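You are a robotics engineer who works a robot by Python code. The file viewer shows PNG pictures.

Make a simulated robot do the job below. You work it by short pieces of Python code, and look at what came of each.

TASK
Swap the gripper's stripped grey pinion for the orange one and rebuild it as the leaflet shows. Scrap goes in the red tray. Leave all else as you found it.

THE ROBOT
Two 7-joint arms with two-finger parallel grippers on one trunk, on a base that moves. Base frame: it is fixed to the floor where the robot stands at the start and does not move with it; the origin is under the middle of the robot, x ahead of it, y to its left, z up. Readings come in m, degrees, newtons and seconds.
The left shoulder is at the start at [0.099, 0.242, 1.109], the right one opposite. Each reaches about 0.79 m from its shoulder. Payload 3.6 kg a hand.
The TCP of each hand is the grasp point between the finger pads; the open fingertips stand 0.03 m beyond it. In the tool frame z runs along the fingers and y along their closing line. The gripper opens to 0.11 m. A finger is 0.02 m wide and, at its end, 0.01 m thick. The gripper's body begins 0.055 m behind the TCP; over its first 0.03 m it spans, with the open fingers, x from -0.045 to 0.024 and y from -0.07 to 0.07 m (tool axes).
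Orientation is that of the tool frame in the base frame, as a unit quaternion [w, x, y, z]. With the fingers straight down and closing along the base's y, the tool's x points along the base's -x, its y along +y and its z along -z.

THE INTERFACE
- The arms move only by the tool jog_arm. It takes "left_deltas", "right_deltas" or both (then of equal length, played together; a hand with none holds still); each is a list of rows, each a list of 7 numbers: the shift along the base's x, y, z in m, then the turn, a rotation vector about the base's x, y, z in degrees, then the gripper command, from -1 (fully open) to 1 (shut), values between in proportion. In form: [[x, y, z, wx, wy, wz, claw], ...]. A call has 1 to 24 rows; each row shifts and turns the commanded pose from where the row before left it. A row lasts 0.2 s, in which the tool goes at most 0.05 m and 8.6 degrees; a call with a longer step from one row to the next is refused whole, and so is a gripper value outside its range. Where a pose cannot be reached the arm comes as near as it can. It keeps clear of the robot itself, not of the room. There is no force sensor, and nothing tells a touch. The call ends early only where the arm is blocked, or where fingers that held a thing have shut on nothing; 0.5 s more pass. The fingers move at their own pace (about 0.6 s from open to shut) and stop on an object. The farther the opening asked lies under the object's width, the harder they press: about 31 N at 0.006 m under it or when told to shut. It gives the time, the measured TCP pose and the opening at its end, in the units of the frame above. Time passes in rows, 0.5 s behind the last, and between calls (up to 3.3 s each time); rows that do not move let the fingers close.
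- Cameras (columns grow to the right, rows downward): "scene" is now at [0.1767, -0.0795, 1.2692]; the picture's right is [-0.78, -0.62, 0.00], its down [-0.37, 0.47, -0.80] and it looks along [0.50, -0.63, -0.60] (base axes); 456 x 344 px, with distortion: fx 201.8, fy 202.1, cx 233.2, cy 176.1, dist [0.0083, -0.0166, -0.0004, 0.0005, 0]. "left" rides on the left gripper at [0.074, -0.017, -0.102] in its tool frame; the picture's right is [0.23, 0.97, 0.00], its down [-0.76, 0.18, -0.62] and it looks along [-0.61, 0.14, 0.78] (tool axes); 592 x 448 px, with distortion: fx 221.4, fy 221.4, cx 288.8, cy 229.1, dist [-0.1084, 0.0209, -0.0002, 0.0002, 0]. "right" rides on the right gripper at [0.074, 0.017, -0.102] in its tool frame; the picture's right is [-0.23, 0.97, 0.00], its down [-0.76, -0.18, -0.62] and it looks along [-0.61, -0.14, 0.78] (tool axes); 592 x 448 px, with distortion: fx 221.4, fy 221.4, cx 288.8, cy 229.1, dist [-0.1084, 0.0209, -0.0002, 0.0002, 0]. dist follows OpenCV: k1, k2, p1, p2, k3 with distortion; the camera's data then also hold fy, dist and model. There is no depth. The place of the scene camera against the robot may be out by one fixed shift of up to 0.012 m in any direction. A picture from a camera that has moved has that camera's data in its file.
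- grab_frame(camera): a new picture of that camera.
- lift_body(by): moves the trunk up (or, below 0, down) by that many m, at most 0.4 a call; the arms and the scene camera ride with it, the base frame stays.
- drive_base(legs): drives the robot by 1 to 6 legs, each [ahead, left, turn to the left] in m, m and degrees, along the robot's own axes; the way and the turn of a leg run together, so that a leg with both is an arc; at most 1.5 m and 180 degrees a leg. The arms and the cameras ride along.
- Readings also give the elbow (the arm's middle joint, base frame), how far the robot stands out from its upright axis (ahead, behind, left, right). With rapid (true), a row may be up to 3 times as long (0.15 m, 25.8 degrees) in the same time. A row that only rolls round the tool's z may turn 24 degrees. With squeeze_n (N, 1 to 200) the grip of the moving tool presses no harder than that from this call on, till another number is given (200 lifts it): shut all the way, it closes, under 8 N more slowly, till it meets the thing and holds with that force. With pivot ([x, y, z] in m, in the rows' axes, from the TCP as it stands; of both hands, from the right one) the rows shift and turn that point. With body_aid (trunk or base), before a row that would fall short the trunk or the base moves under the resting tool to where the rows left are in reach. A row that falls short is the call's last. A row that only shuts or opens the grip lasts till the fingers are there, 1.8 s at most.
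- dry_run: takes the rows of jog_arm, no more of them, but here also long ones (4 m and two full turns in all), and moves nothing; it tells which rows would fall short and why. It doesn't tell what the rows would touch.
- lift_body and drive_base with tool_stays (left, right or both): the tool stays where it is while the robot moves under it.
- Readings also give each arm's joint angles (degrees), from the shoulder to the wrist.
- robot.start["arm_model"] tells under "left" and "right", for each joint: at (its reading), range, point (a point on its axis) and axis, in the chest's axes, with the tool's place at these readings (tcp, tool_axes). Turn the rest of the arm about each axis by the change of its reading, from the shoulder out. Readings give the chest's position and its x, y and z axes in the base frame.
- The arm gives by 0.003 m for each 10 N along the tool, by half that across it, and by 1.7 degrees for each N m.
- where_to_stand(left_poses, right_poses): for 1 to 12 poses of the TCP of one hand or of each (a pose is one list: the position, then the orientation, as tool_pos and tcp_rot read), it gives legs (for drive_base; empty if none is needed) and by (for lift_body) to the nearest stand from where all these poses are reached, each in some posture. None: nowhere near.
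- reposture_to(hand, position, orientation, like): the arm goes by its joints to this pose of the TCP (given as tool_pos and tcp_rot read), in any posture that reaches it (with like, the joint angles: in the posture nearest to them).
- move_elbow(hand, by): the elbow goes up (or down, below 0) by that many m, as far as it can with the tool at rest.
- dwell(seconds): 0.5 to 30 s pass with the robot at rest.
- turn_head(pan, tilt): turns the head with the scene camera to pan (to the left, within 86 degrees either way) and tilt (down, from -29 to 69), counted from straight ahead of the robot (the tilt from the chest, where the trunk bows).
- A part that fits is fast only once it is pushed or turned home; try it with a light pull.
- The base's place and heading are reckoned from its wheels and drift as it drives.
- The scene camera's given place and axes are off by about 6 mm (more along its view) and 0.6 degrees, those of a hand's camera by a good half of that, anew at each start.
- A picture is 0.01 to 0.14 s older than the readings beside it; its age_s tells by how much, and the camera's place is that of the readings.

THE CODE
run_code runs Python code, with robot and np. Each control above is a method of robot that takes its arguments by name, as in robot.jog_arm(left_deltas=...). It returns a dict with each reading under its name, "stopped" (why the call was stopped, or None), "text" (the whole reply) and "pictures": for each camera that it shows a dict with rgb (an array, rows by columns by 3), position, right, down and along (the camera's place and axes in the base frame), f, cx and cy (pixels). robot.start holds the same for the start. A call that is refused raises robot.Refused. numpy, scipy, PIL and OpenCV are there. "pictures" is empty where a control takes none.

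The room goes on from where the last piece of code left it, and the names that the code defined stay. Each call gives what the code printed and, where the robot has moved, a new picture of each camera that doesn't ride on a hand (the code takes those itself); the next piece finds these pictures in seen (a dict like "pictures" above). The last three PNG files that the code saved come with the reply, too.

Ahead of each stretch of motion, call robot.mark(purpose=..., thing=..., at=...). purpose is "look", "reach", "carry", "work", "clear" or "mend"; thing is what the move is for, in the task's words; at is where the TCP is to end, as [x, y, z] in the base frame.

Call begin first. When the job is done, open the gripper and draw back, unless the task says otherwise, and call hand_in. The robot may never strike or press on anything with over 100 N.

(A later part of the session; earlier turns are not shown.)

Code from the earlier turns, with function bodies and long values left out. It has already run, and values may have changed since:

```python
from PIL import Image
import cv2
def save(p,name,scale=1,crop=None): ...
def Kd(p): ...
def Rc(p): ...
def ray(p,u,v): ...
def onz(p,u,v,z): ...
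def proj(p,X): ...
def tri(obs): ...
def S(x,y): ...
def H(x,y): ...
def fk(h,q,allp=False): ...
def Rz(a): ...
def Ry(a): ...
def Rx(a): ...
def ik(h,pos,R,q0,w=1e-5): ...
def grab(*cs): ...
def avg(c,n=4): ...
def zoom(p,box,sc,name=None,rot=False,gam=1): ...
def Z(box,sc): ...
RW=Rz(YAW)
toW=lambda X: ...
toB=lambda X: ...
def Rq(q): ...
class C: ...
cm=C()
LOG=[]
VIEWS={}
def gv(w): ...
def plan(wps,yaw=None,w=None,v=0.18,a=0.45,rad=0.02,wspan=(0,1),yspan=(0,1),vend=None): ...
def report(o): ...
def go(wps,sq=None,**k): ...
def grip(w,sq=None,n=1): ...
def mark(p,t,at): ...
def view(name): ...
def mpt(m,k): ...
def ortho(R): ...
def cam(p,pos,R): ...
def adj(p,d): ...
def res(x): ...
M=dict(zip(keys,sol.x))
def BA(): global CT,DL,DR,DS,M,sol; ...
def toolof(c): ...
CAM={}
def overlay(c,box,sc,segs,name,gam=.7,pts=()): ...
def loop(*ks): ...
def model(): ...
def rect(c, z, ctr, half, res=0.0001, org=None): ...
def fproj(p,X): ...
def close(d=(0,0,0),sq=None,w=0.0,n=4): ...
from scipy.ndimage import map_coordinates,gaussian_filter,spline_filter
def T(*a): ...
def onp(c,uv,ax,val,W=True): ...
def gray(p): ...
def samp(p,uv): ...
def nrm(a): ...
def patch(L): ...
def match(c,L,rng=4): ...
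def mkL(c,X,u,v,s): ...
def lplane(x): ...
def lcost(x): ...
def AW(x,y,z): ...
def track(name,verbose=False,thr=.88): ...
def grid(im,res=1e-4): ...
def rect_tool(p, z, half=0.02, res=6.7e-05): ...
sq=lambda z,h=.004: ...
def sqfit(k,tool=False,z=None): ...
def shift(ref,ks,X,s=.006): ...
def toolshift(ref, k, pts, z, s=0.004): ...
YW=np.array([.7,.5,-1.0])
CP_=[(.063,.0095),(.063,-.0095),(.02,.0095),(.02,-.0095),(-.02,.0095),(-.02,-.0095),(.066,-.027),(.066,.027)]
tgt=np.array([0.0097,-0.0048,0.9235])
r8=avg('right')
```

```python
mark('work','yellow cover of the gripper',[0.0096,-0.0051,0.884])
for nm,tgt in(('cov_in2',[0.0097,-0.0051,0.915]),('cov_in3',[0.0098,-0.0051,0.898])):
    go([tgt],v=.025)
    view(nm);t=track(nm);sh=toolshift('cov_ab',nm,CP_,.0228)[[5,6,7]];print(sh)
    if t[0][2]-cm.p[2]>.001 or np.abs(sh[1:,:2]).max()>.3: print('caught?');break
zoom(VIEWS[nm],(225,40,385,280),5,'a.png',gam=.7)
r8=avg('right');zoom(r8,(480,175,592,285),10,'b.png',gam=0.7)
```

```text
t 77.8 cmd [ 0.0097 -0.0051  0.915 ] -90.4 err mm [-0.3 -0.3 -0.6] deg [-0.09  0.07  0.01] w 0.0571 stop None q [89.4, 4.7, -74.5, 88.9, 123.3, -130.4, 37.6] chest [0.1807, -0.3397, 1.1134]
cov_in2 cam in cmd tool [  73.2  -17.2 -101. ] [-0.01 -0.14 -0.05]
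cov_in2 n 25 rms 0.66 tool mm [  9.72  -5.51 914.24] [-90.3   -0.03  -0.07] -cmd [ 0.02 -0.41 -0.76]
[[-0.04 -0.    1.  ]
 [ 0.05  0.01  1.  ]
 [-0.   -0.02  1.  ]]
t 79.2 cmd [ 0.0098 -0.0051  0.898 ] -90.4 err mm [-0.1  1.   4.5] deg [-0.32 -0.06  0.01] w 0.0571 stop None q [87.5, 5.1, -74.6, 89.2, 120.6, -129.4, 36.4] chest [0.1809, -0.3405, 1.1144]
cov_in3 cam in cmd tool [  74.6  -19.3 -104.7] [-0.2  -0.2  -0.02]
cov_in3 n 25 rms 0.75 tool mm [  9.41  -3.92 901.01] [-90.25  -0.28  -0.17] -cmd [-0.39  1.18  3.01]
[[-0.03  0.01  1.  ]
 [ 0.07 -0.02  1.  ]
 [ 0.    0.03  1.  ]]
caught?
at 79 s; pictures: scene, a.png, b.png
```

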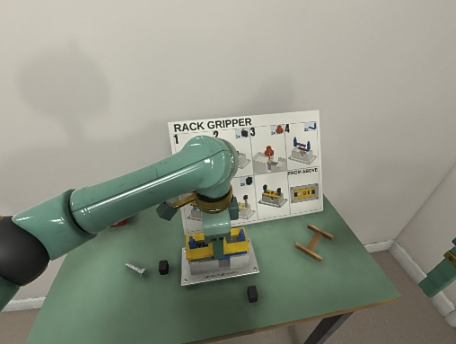

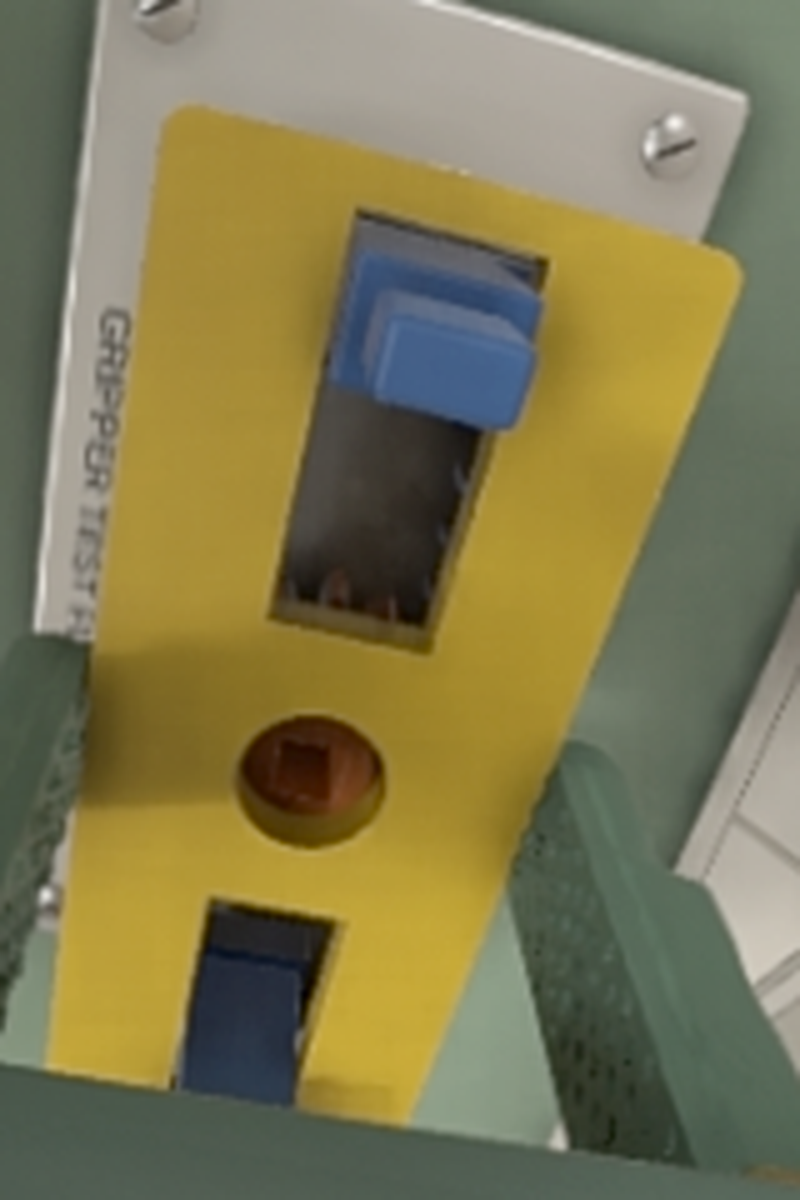

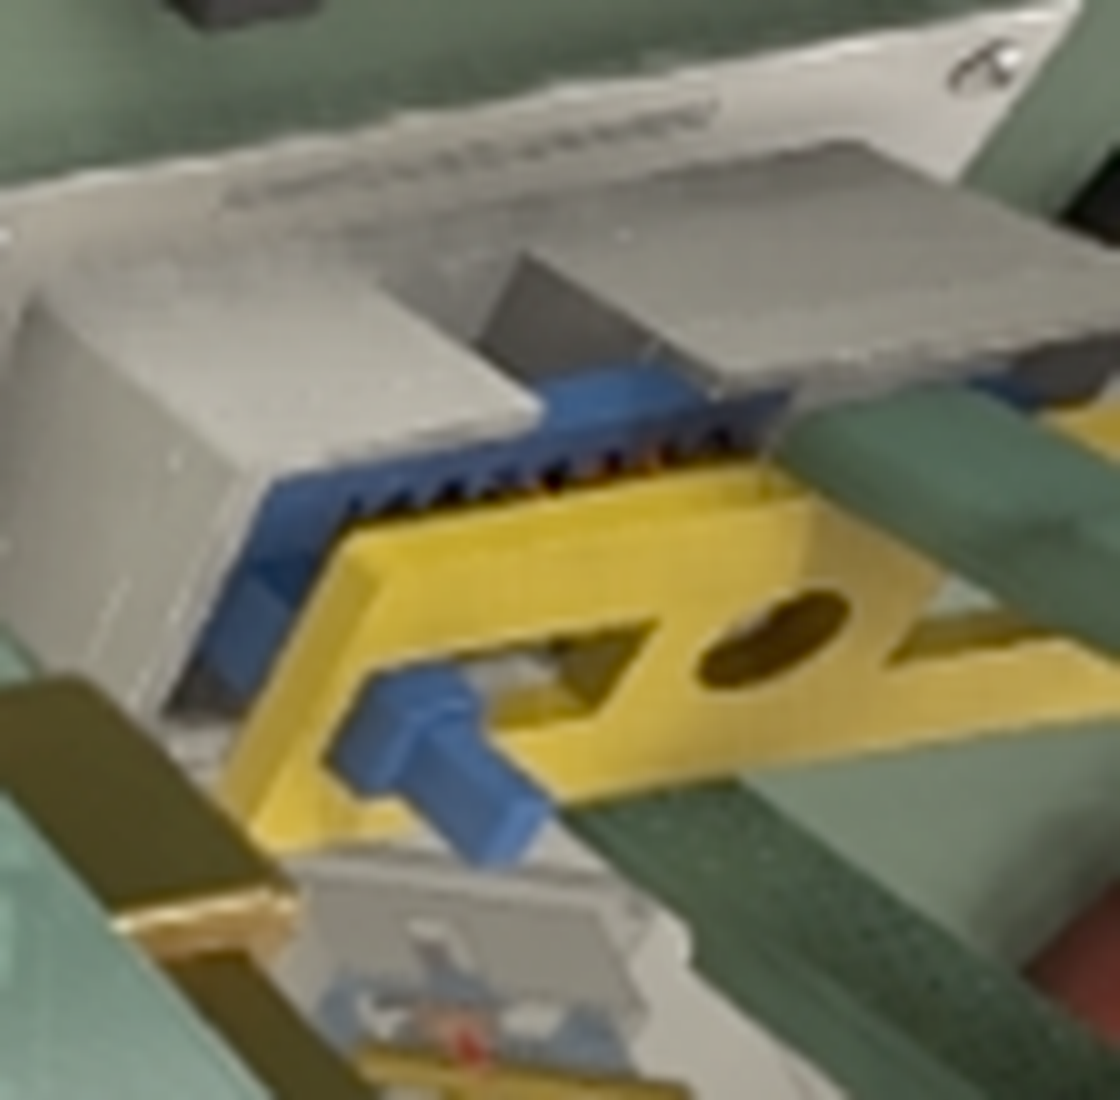

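```python
tgt=[0.0098,-0.006,0.9038]
mark('mend','yellow cover of the gripper',tgt)
go([[0.0098,-0.0051,0.9025],tgt],v=.015,rad=.001)
view('cov_in4');t=track('cov_in4')
def hubcmp(ks,z=.8702): Image.fromarray(np.hstack([grid(np.clip(rect(CAM[k],z,(M['cx'],M['cy']),(.018,.018),.8e-4)*2.,0,255)) for k in ks])).save('a.png')
hubcmp(['or_rel','cov_in3','cov_in4'])
```

```text
t 80.3 cmd [ 0.0098 -0.006   0.9038] -90.4 err mm [ 0.9  0.4 -0.4] deg [-0.09  0.07  0.01] w 0.0571 stop None q [87.9, 4.6, -74.8, 88.6, 121.1, -129.5, 36.5] chest [0.1813, -0.3408, 1.1142]
cov_in4 cam in cmd tool [  74.2  -16.8 -101.1] [ 0.03 -0.13 -0.02]
cov_in4 n 25 rms 1.01 tool mm [ 10.27  -6.15 902.49] [-90.3   -0.05  -0.09] -cmd [ 0.47 -0.15 -1.31]
at 80 s; pictures: scene, a.png
```

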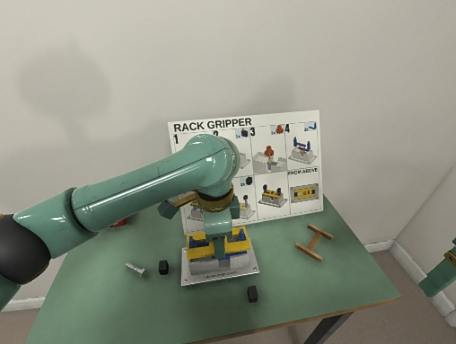

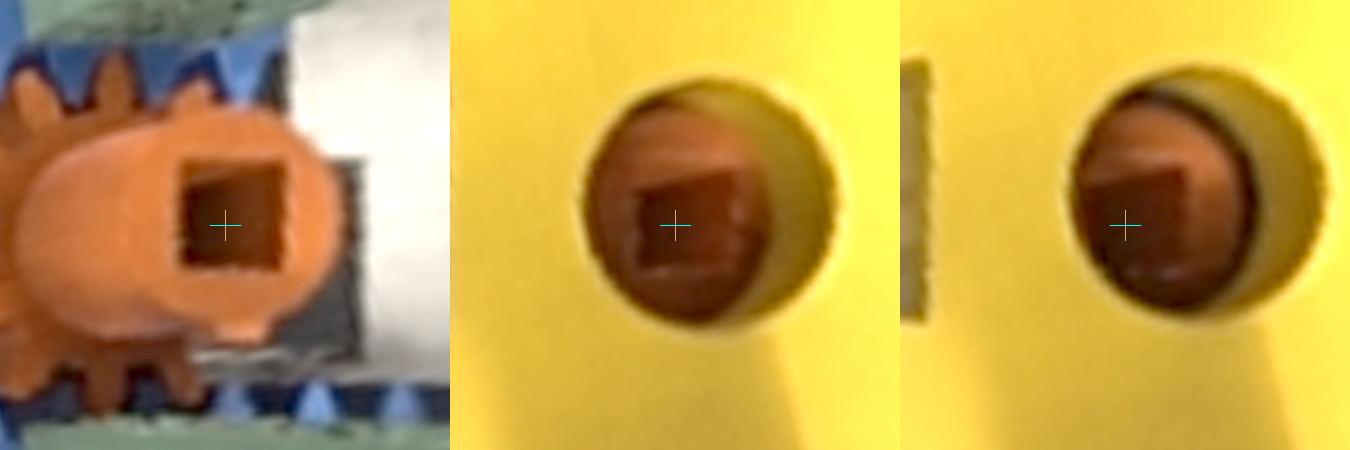

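```python
mark('work','yellow cover of the gripper',[0.0093,-0.0055,0.884])
go([[0.0093,-0.00545,0.9036],[0.0093,-0.00545,0.898]],v=.012,rad=.0005)
view('cov_in5');t=track('cov_in5')
hubcmp(['cov_in4','cov_in5'])
```

```text
t 81.5 cmd [ 0.0093 -0.0054  0.898 ] -90.4 err mm [-0.4 -0.  -0.2] deg [-0.09  0.07  0.17] w 0.0571 stop None q [87.2, 4.8, -74.9, 88.9, 120.2, -129.0, 36.2] chest [0.1831, -0.3398, 1.1129]
cov_in5 cam in cmd tool [  74.   -17.3 -101.6] [ 0.03 -0.09  0.09]
cov_in5 n 25 rms 0.94 tool mm [  9.19  -5.62 896.85] [-90.3   -0.04  -0.1 ] -cmd [-0.11 -0.17 -1.15]
at 82 s; pictures: scene, a.png
```

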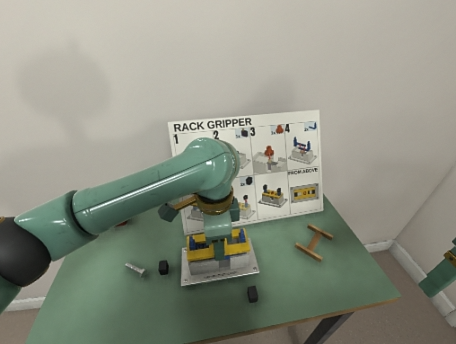

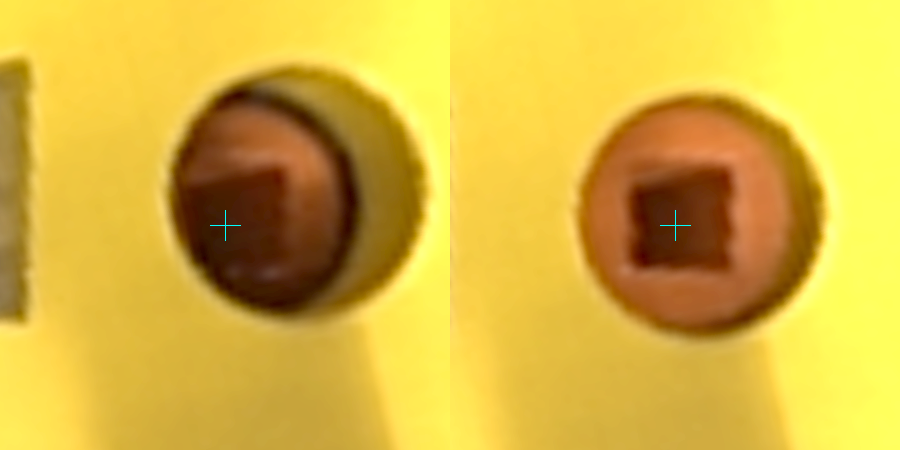

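```python
tgt=[0.0092,-0.00545,0.879]
mark('work','yellow cover of the gripper',tgt)
go([tgt],v=.02)
view('cov_in6');t=track('cov_in6');print(toolshift('cov_ab','cov_in6',CP_,.0228)[[2,3,5,6,7]])
def covcheck(k):
    print('cover vs original',[shift('cov_pre',[k],AW(x,y,.8609),.004)[0][1:] for x,y in[(-.0095,.02),(.0095,.02),(.0095,-.02),(-.027,.066),(.027,.066)]],'hub',sqfit(k))
covcheck('cov_in6')
overlay(CAM['cov_in6'],(170,30,430,290),4,model()[:4],'a.png')
r8=avg('right');zoom(r8,(490,175,592,265),11,'b.png',gam=0.7)
```

```text
t 83.2 cmd [ 0.0092 -0.0054  0.879 ] -90.4 err mm [-0.8  0.3  6.8] deg [-0.16 -0.03  0.17] w 0.0571 stop None q [84.3, 4.5, -74.0, 88.3, 117.5, -129.5, 35.3] chest [0.1798, -0.3396, 1.1145]
cov_in6 cam in cmd tool [  73.7  -17.8 -107.9] [-0.06 -0.11 -0.04]
cov_in6 n 24 rms 1.22 tool mm [  8.79  -5.35 884.15] [-90.33  -0.14  -0.1 ] -cmd [-0.41  0.1   5.15]
[[-0.63  0.44  0.94]
 [ 0.68  0.09  0.94]
 [-0.   -0.02  1.  ]
 [ 0.07 -0.04  1.  ]
 [-0.07  0.08  0.99]]
cover vs original [([0.09, 0.11], 0.99), ([0.12, 0.01], 0.98), ([0.01, -0.06], 0.99), ([0.19, -0.13], 0.91), ([0.34, -0.02], 0.98)] hub [ 0.625 -0.575  8.7    8.6  ]
at 83 s; pictures: scene, a.png, b.png
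```

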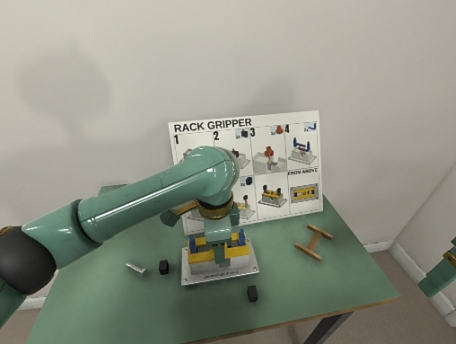

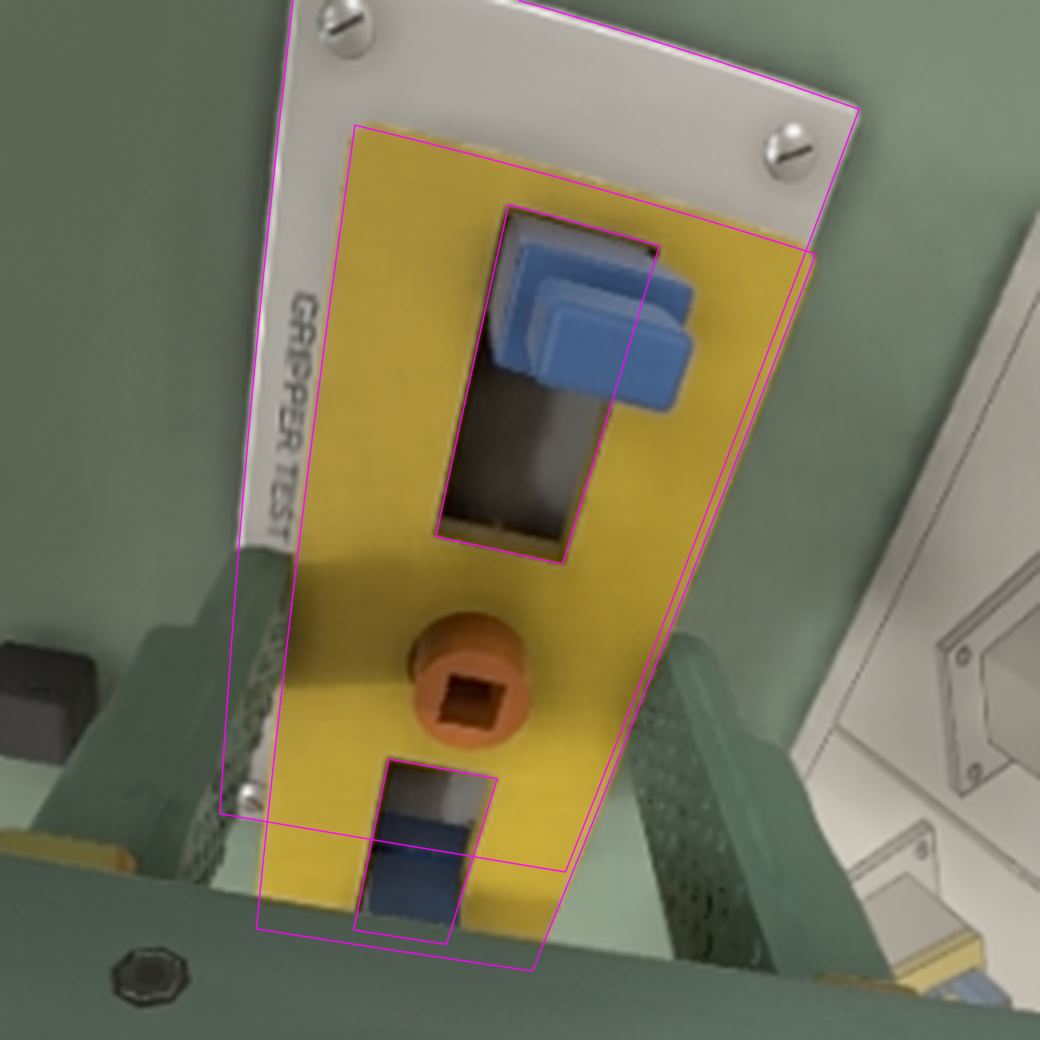

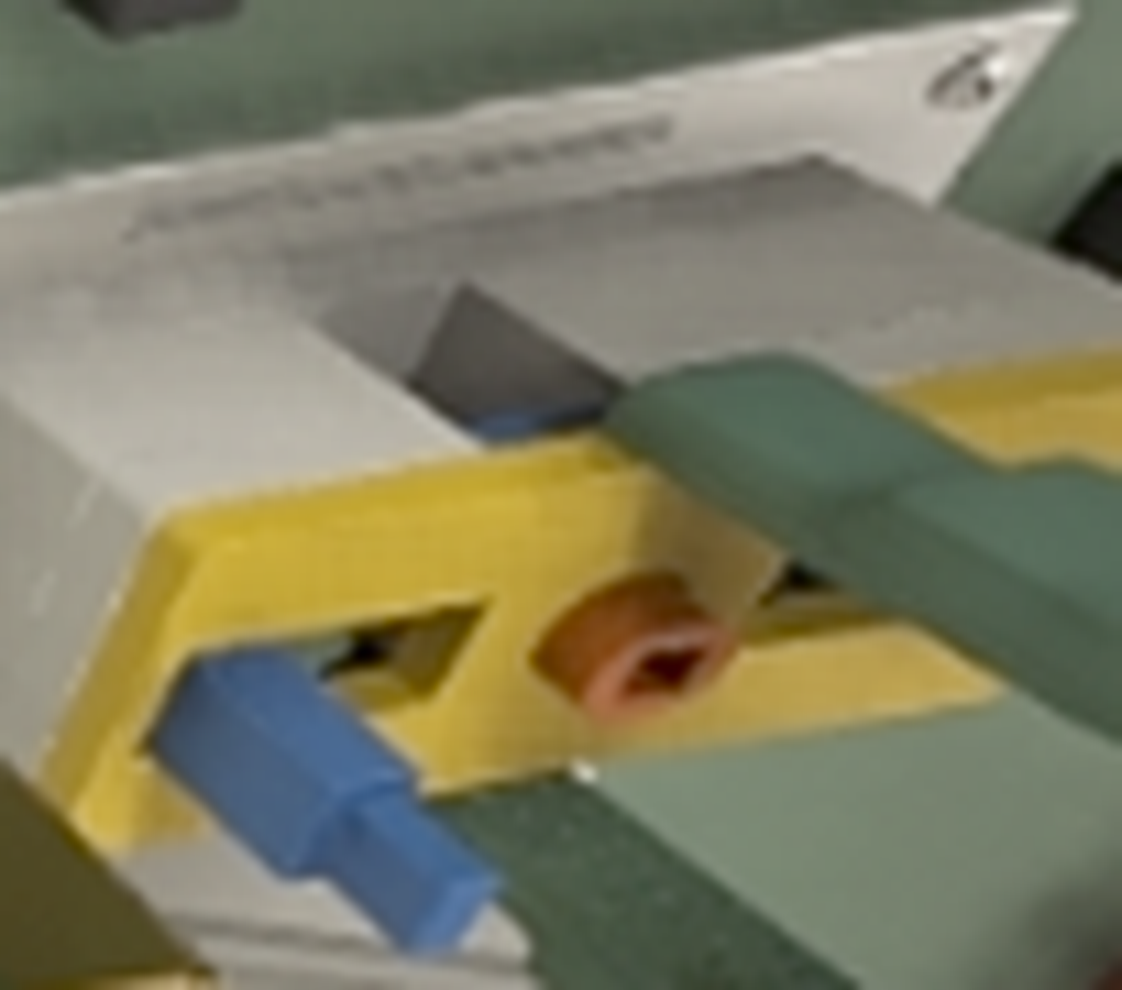

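```python
mark('work','yellow cover of the gripper',[0.009,-0.00545,0.8875])
go([[0.009,-0.00545,0.8842]],v=.02)
grip(0.0,sq=1,n=3)
go([[0.009,-0.00545,0.8875]],v=.01)
view('cov_pull');t=track('cov_pull');print(toolshift('cov_ab','cov_pull',CP_,.0228)[[2,3,5,6,7]]);covcheck('cov_pull')
r8=avg('right');zoom(r8,(490,175,592,265),11,'b.png',gam=0.7)
```

```text
t 83.8 cmd [ 0.009  -0.0054  0.8842] -90.4 err mm [-0.6  0.3  1.6] deg [-0.16 -0.03  0.17] w 0.0571 stop None q [84.5, 4.6, -74.1, 88.5, 117.6, -129.4, 35.4] chest [0.1814, -0.3396, 1.114]
t 84.5 cmd [ 0.009  -0.0054  0.8842] -90.4 err mm [-0.5  0.3  1.6] deg [-0.09  0.07  0.17] w 0.0577 stop None q [84.5, 4.6, -74.1, 88.5, 117.6, -129.4, 35.4] chest [0.1814, -0.3396, 1.1141]
t 85.4 cmd [ 0.009  -0.0054  0.8875] -90.4 err mm [-0.5  0.3 -1.7] deg [-0.09  0.07  0.17] w 0.0577 stop None q [84.7, 4.6, -74.3, 88.7, 117.7, -129.3, 35.5] chest [0.1817, -0.3393, 1.1134]
cov_pull cam in cmd tool [ 73.7 -17.4 -99.5] [ 0.01 -0.1  -0.04]
cov_pull n 24 rms 1.22 tool mm [  8.89  -5.35 884.18] [-90.34  -0.07  -0.09] -cmd [-0.11  0.1  -3.32]
[[-0.76  0.29  0.94]
 [ 0.78  0.02  0.93]
 [-0.01 -0.05  1.  ]
 [ 0.04 -0.11  1.  ]
 [-0.04  0.01  0.99]]
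cover vs original [([0.07, 0.17], 0.99), ([0.03, -0.02], 0.97), ([0.1, -0.06], 0.99), ([0.19, -0.07], 0.92), ([0.4, -0.05], 0.97)] hub [ 0.65  -0.575  8.75   8.6  ]
at 85 s; pictures: scene, b.png
```

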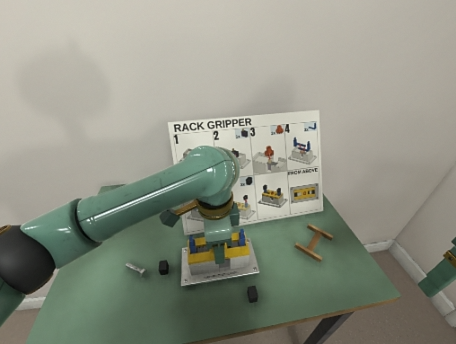

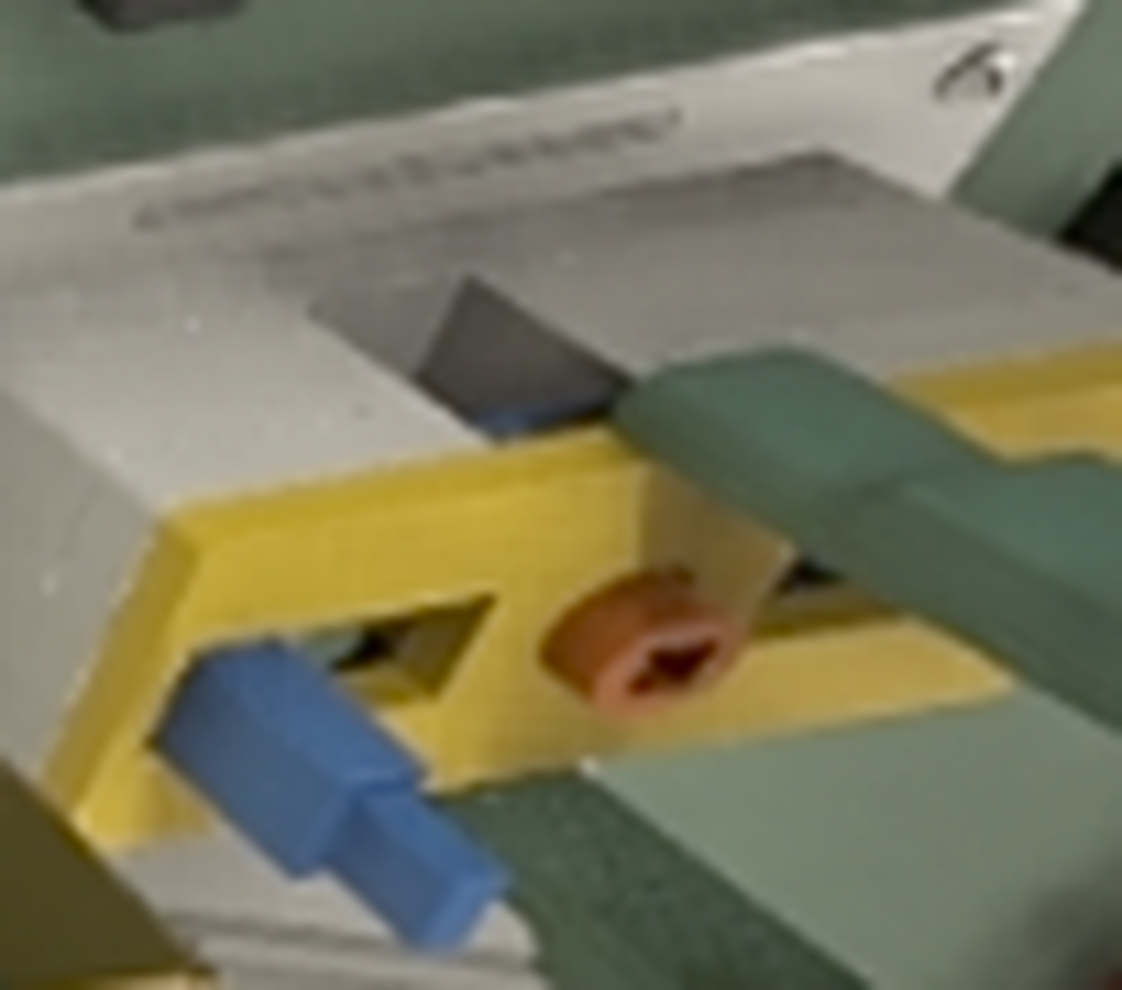

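```python
view('cov_pull1');t=track('cov_pull1')
mark('work','yellow cover of the gripper',[0.009,-0.00545,0.8895])
go([[0.009,-0.00545,0.8895]],v=.005)
view('cov_pull2');t=track('cov_pull2');print(toolshift('cov_ab','cov_pull2',CP_,.0228)[[2,3,5,6,7]]);covcheck('cov_pull2')
r8=avg('right');zoom(r8,(490,175,592,265),11,'b.png',gam=0.7)
for p_,y_,o_ in LOG[-8:]:
    print(o_['time'],p_,((toW(o_['left_tool_pos'])-p_)*1e3).round(1),(toW(o_['chest position'])*1e3).round(1),(toW(o_['right_tool_pos'])*1e3).round(1),o_['left_width'])
```

```text
cov_pull1 cam in cmd tool [ 73.7 -17.4 -99.5] [ 0.01 -0.1  -0.04]
cov_pull1 n 24 rms 1.22 tool mm [  8.89  -5.35 884.18] [-90.34  -0.07  -0.09] -cmd [-0.11  0.1  -3.32]
t 87.3 cmd [ 0.009  -0.0054  0.8895] -90.4 err mm [-0.1 -0.4 -2.3] deg [-0.09  0.07  0.17] w 0.0577 stop None q [85.1, 4.6, -74.3, 88.5, 118.2, -129.4, 35.6] chest [0.1815, -0.3392, 1.1136]
cov_pull2 cam in cmd tool [ 72.7 -17.2 -99.9] [ 0.09 -0.18  0.07]
cov_pull2 n 24 rms 0.87 tool mm [  9.1   -5.62 887.08] [-90.33  -0.03  -0.09] -cmd [ 0.1  -0.17 -2.42]
[[-0.63  0.23  0.94]
 [ 0.65  0.03  0.94]
 [ 0.   -0.03  1.  ]
 [ 0.05 -0.12  1.  ]
 [-0.03 -0.01  0.99]]
cover vs original [([0.41, -1.25], 0.99), ([0.84, -1.44], 0.98), ([0.89, -2.38], 0.99), ([0.51, 0.32], 0.91), ([1.03, 0.05], 0.95)] hub [ 0.6  -0.6   8.85  8.55]
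79.2 [ 0.0098 -0.0051  0.898 ] [-0.1  1.   4.5] [-391.3   27.3 1114.4] [-184.4 -350.4  990.4] 0.0571
80.3 [ 0.0098 -0.006   0.9038] [ 0.9  0.4 -0.4] [-390.8   27.2 1114.2] [-184.  -350.5  990.4] 0.0571
81.5 [ 0.0093 -0.0054  0.898 ] [-0.4 -0.  -0.2] [-389.5   28.8 1112.9] [-182.6 -349.3  990.9] 0.0571
83.2 [ 0.0092 -0.0054  0.879 ] [-0.8  0.3  6.8] [-392.7   27.8 1114.5] [-184.7 -349.3  990.6] 0.0571
83.8 [ 0.009  -0.0054  0.8842] [-0.6  0.3  1.6] [-391.2   28.3 1114. ] [-184.2 -349.5  990.4] 0.0571
84.5 [ 0.009  -0.0054  0.8842] [-0.5  0.3  1.6] [-391.2   28.3 1114.1] [-184.2 -349.6  990.6] 0.0577
85.4 [ 0.009  -0.0054  0.8875] [-0.5  0.3 -1.7] [-391.    28.7 1113.4] [-182.5 -349.7  991. ] 0.0577
87.3 [ 0.009  -0.0054  0.8895] [-0.1 -0.4 -2.3] [-391.2   28.8 1113.6] [-182.6 -349.6  990.8] 0.0577
at 87 s; pictures: scene, b.png
```

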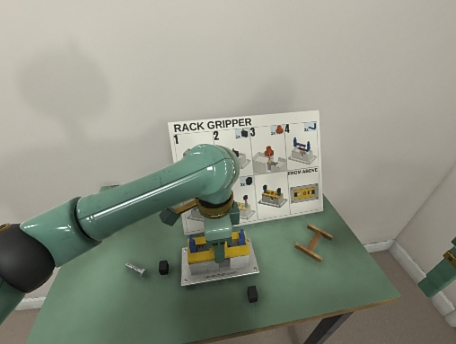

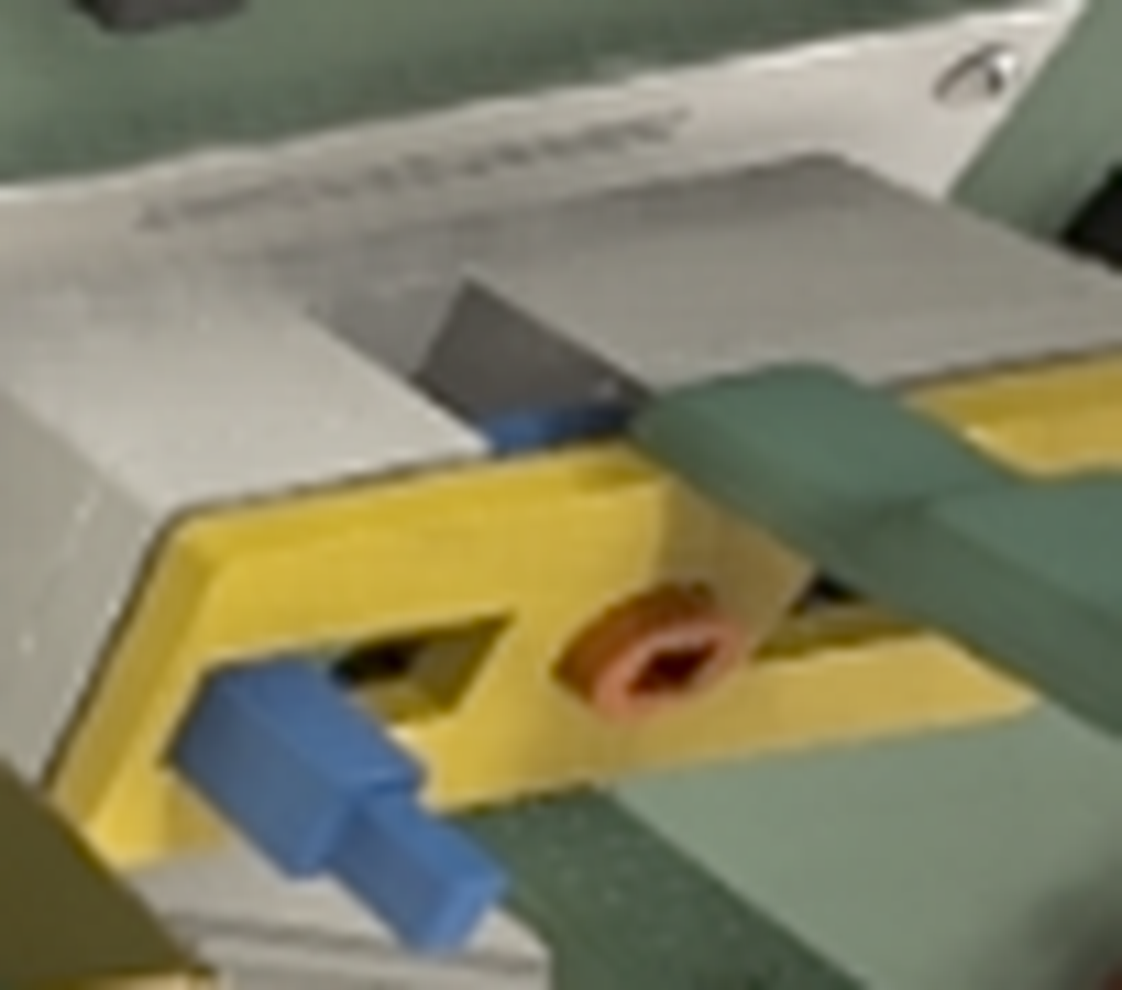

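```python
tgt=[0.0094,-0.00545,0.8835]
mark('work','yellow cover of the gripper',tgt)
go([[0.0094,-0.00545,0.889],tgt],v=.008,rad=.0003)
view('cov_a');t=track('cov_a');print(toolshift('cov_pull2','cov_a',CP_,.0228)[[2,3,4,5,6,7]]);covcheck('cov_a')
```

```text
t 88.8 cmd [ 0.0094 -0.0054  0.8835] -90.4 err mm [-0.   0.1  1.5] deg [-0.09  0.07  0.17] w 0.0577 stop None q [84.6, 4.6, -74.3, 88.4, 117.6, -129.1, 35.2] chest [0.1822, -0.3393, 1.1139]
cov_a cam in cmd tool [  73.6  -18.6 -103.6] [ 0.1  -0.15  0.03]
cov_a n 24 rms 0.79 tool mm [  8.86  -5.39 884.15] [-90.3   -0.11  -0.1 ] -cmd [-0.54  0.06  0.65]
[[ 0.02  0.16  1.  ]
 [ 0.03 -0.02  1.  ]
 [-0.05 -0.09  1.  ]
 [ 0.03 -0.02  1.  ]
 [ 0.    0.01  1.  ]
 [-0.02  0.04  1.  ]]
cover vs original [([0.06, 0.12], 0.99), ([0.08, -0.0], 0.98), ([-0.05, -0.12], 0.98), ([0.09, -0.2], 0.9), ([0.33, -0.09], 0.98)] hub [ 0.225 -0.6    8.8    8.65 ]
at 89 s; pictures: scene
```

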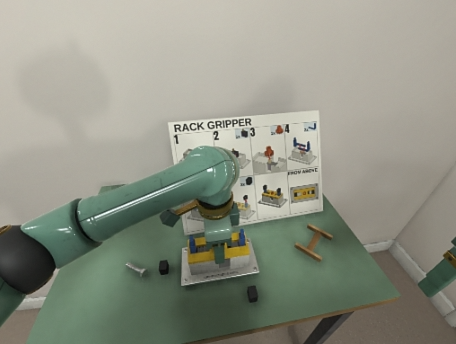

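```python
mark('work','yellow cover of the gripper',[0.0096,-0.0055,0.879])
grip(0.0,sq=200,n=1)
go([[0.0094,-0.00545,0.8875]],v=.02)
view('cov_b');t=track('cov_b');covcheck('cov_b')
go([[0.0094,-0.00545,0.897]],v=.02)
view('cov_c');t=track('cov_c');print(sqfit('cov_c'))
go([[0.0096,-0.0055,0.8875]],v=.02)
view('cov_d');t=track('cov_d');covcheck('cov_d')
```

```text
t 89.3 cmd [ 0.0094 -0.0054  0.8835] -90.4 err mm [-0.   0.1  1.5] deg [-0.09  0.07  0.17] w 0.0577 stop None q [84.7, 4.6, -74.4, 88.4, 117.6, -129.1, 35.2] chest [0.1823, -0.3393, 1.1139]
t 89.9 cmd [ 0.0094 -0.0054  0.8875] -90.4 err mm [-0.   0.1 -2.5] deg [-0.09  0.07  0.17] w 0.0577 stop None q [84.8, 4.7, -74.5, 88.6, 117.7, -129.0, 35.3] chest [0.1815, -0.3387, 1.1132]
cov_b cam in cmd tool [ 73.5 -18.6 -99.6] [ 0.1  -0.13  0.03]
cov_b n 24 rms 0.79 tool mm [  8.89  -5.36 884.16] [-90.32  -0.07  -0.09] -cmd [-0.51  0.09 -3.34]
cover vs original [([0.07, 0.16], 0.99), ([0.02, -0.02], 0.98), ([0.11, -0.07], 0.99), ([0.19, 0.07], 0.94), ([0.34, -0.07], 0.97)] hub [ 0.225 -0.55   8.8    8.65 ]
t 91.2 cmd [ 0.0094 -0.0054  0.897 ] -90.4 err mm [-0.2 -0.7 -0.2] deg [-0.09  0.07  0.17] w 0.0577 stop None q [86.6, 4.7, -74.6, 88.6, 119.8, -129.4, 36.0] chest [0.1814, -0.3387, 1.1134]
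cov_c cam in cmd tool [  74.   -17.2 -101.4] [ 0.11 -0.06 -0.02]
cov_c n 25 rms 1.17 tool mm [  9.34  -5.56 895.94] [-90.34  -0.01  -0.08] -cmd [-0.06 -0.11 -1.06]
[ 0.325 -0.675  8.6    8.2  ]
t 92.9 cmd [ 0.0096 -0.0055  0.8875] -90.4 err mm [-0.2 -0.3 -0.2] deg [-0.09  0.07  0.17] w 0.0577 stop None q [85.3, 4.6, -74.7, 88.3, 118.0, -128.7, 35.1] chest [0.1813, -0.3386, 1.1134]
cov_d cam in cmd tool [  73.5  -18.4 -102.1] [ 0.11 -0.18 -0.09]
cov_d n 24 rms 0.95 tool mm [  9.68  -5.5  886.01] [-90.31   0.02  -0.08] -cmd [ 0.08  0.   -1.49]
cover vs original [([0.91, -0.72], 0.99), ([1.17, -0.88], 0.98), ([1.26, -1.54], 0.99), ([0.91, 0.2], 0.9), ([1.15, 0.21], 0.95)] hub [ 0.325 -0.6    8.9    8.65 ]
at 93 s; pictures: scene
```

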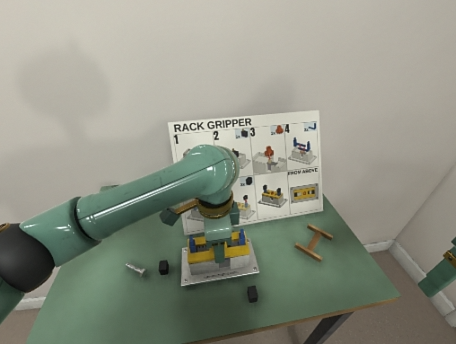

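```python
ks=['cov_pre','cov_grip','cov_up1','cov_up2','pin_above','pin_pre','pin_grip','pin_up','or_up','or_in1','or_in3','or_in4','or_rel','cov_in2','cov_in3','cov_in4','cov_in5','cov_in6','cov_pull2','cov_a','cov_d']
def postfit(k,side=1,z=.9025):
    ctr=AW(0,side*.056,z);im=rect(CAM[k],z,ctr,(.012,.009),5e-5)
    return im
rowsim=[]
for i in range(0,21,7):
    row=[]
    for k in ks[i:i+7]:
        im=grid(cv2.resize(postfit(k),None,fx=.55,fy=.55));cv2.putText(im,k,(3,14),0,.5,(255,255,255));row.append(im)
    rowsim.append(np.hstack(row))
Image.fromarray(np.vstack(rowsim)).save('a.png')
def chan(k,w):
    c_=dict(CAM[k]);c_['g']=spline_filter(gaussian_filter(c_['rgb'].astype(float)@w,.6));return c_
def shiftc(ref,ks,X,s,w):
    L=mkL(chan(ref,w),X,(1,0,0),(0,1,0),s)
    for k in ks:
        c_=chan(k,w);m=match(c_,L);print('  ',k,((toW(onz(c_,*m[0],X[2]))-X)[:2]*1e3).round(2),round(m[1],2))
print('left post tip corner');shiftc('cov_pre',ks,AW(.005,.053,.9025),.003,np.array([-.7,0,1.]))
Image.fromarray(np.vstack([np.hstack([grid(rect(CAM[k],.888,AW(0,.056,.888),(.018,.016),1e-4)) for k in('v2','v3','capL_grip','capL_up')]),np.hstack([grid(rect(CAM[k],.888,AW(0,-.05,.888),(.018,.016),1e-4)) for k in('capR_pre','capR_grip','capR_up','pin_above')])])).save('b.png')
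```

```text
left post tip corner
   cov_pre [-0. -0.] 1.0
   cov_grip [0.18 0.13] 0.99
   cov_up1 [ 0.59 -0.17] 0.91
   cov_up2 [-2.14  1.43] 0.49
   pin_above [-0.21 -0.15] 0.76
   pin_pre [-0.28 -0.67] 0.7
   pin_grip [ 0.11 -0.82] 0.7
   pin_up [-0.5   0.32] 0.74
   or_up [-0.33  0.3 ] 0.74
   or_in1 [ 0.84 -1.98] 0.69
   or_in3 [-0.24 -0.84] 0.78
   or_in4 [-0.57 -0.93] 0.76
   or_rel [-0.42 -0.98] 0.69
   cov_in2 [ 0.35 -0.96] 0.78
   cov_in3 [ 0.46 -0.87] 0.94
   cov_in4 [ 0.88 -0.92] 0.89
   cov_in5 [ 0.51 -0.78] 0.95
   cov_in6 [ 0.19 -0.75] 1.0
   cov_pull2 [ 0.28 -0.78] 1.0
   cov_a [ 0.09 -0.78] 1.0
   cov_d [ 0.3  -0.79] 0.99
at 93 s; pictures: a.png, b.png
```

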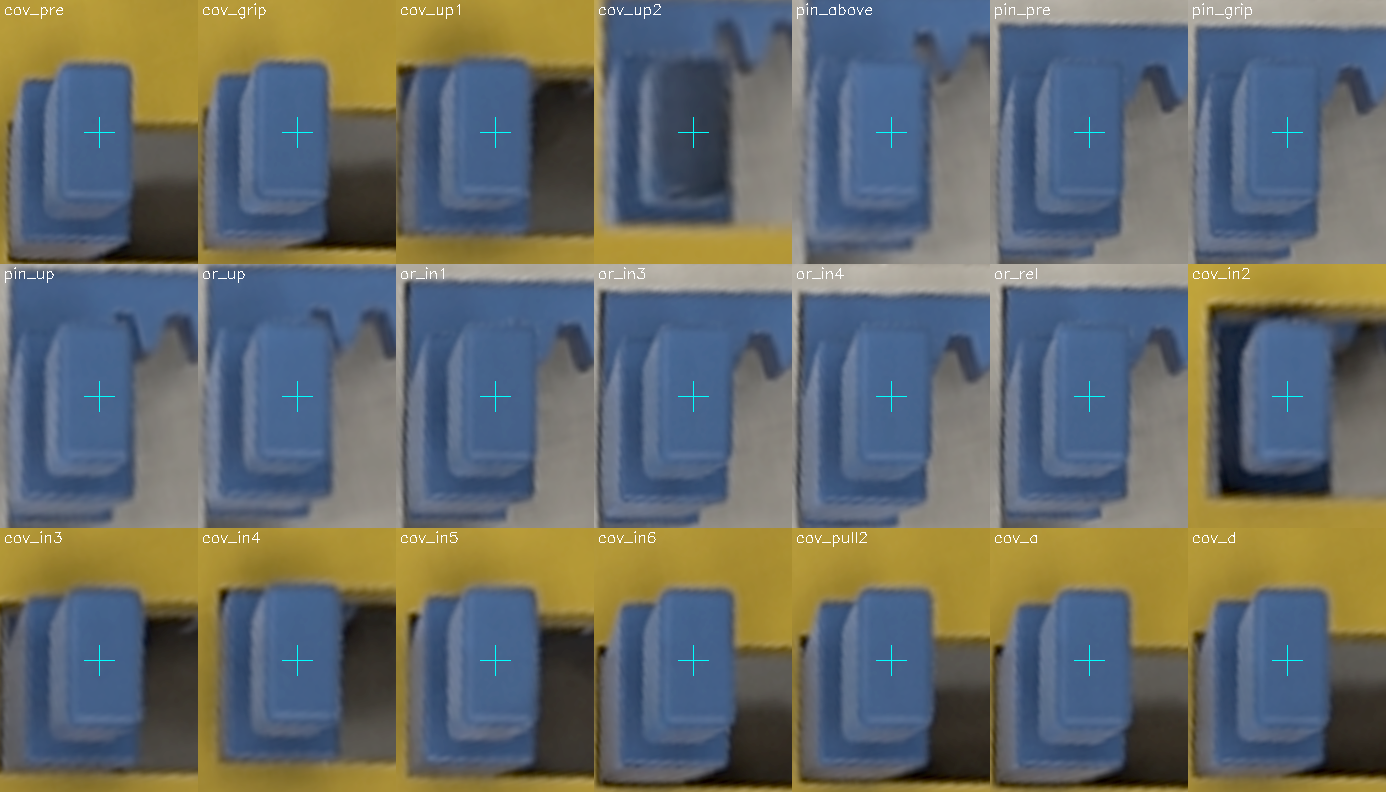

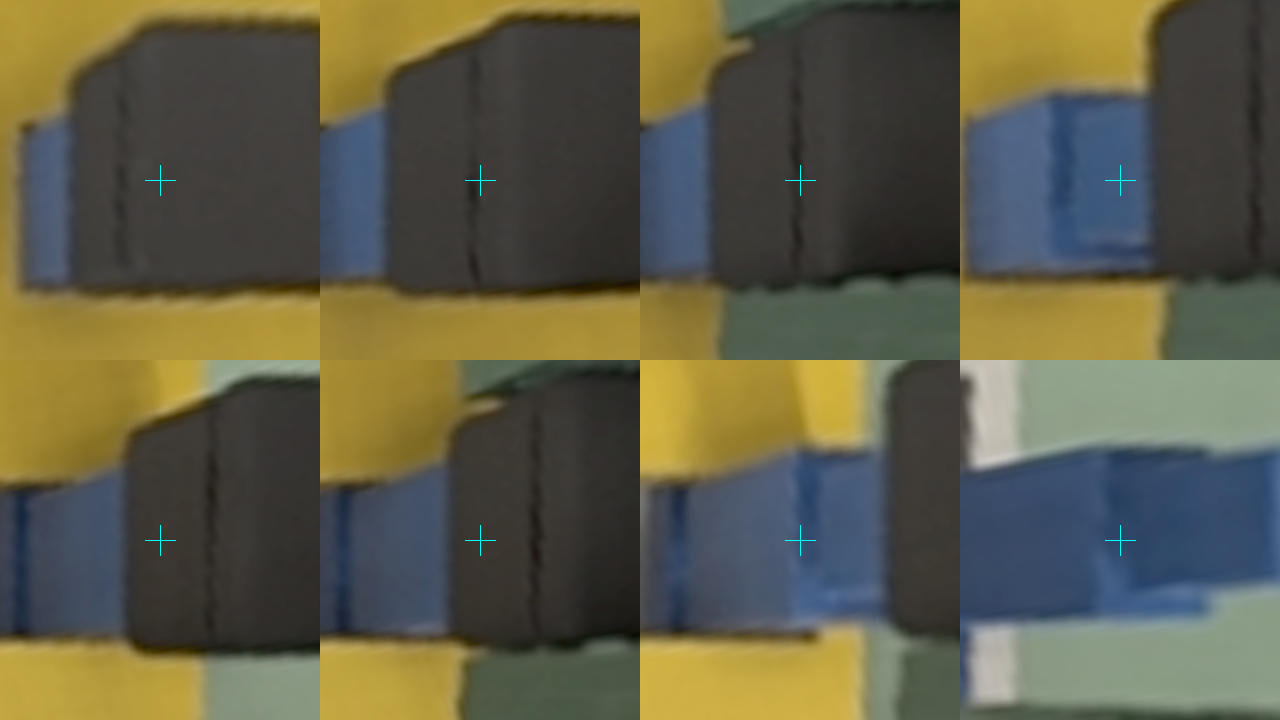

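```python
mark('mend','orange pinion',[0.0092,-0.006,0.894])
close((-.0003,0,-.0012),w=0.064)
view('cov_e');t=track('cov_e');covcheck('cov_e')
go([[0.0092,-0.006,0.8945]],v=.03)
grip(0.026)
view('hub_pre');t=track('hub_pre');covcheck('hub_pre');print(sqfit('hub_pre',True,z=t[0][2]-.8702))
overlay(CAM['hub_pre'],(200,40,400,280),4,model()[:4],'a.png')
r8=avg('right');zoom(r8,(490,175,592,265),11,'b.png',gam=0.7)
```

```text
t 93.6 cmd [ 0.0093 -0.0055  0.8863] -90.4 err mm [ 0.7 -0.5  0.8] deg [-0.03  0.16  0.17] w 0.0642 stop None q [85.2, 4.6, -74.6, 88.1, 118.0, -128.7, 35.0] chest [0.1814, -0.3387, 1.1134]
cov_e cam in cmd tool [  73.2  -17.5 -103.1] [ 0.14 -0.15 -0.1 ]
cov_e n 25 rms 1.35 tool mm [ 10.32  -5.83 885.75] [-90.28   0.02  -0.03] -cmd [ 1.02 -0.33 -0.55]
cover vs original [([0.52, -0.07], 0.99), ([0.71, -0.18], 0.98), ([0.41, -0.43], 0.99), ([0.77, 0.59], 0.98), ([1.17, 0.17], 0.99)] hub [ 0.2  -0.55  8.85  8.55]
t 94.5 cmd [ 0.0092 -0.006   0.8945] -90.4 err mm [ 0.6  2.1 -1.4] deg [-0.03  0.16  0.17] w 0.0642 stop None q [86.4, 4.8, -74.8, 88.5, 119.4, -129.0, 35.6] chest [0.1813, -0.3387, 1.1134]
t 95.2 cmd [ 0.0092 -0.006   0.8945] -90.4 err mm [ 0.5  2.1 -1.4] deg [-0.03  0.16  0.17] w 0.0262 stop None q [86.4, 4.8, -74.8, 88.5, 119.4, -128.9, 35.6] chest [0.1814, -0.3387, 1.1134]
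hub_pre cam in cmd tool [  74.6  -16.8 -101.3] [ 0.22 -0.13  0.06]
hub_pre n 28 rms 1.18 tool mm [  9.77  -5.15 893.14] [-90.32   0.07  -0.05] -cmd [ 0.57  0.85 -1.36]
cover vs original [([0.52, -0.08], 0.98), ([0.61, -0.14], 0.98), ([0.39, -0.71], 0.99), ([0.95, 0.55], 0.95), ([1.54, -0.11], 0.96)] hub [ 0.25  -0.775  8.85   8.1  ]
[-0.6   -1.275  8.85   8.1  ]
at 95 s; pictures: scene, a.png, b.png
```

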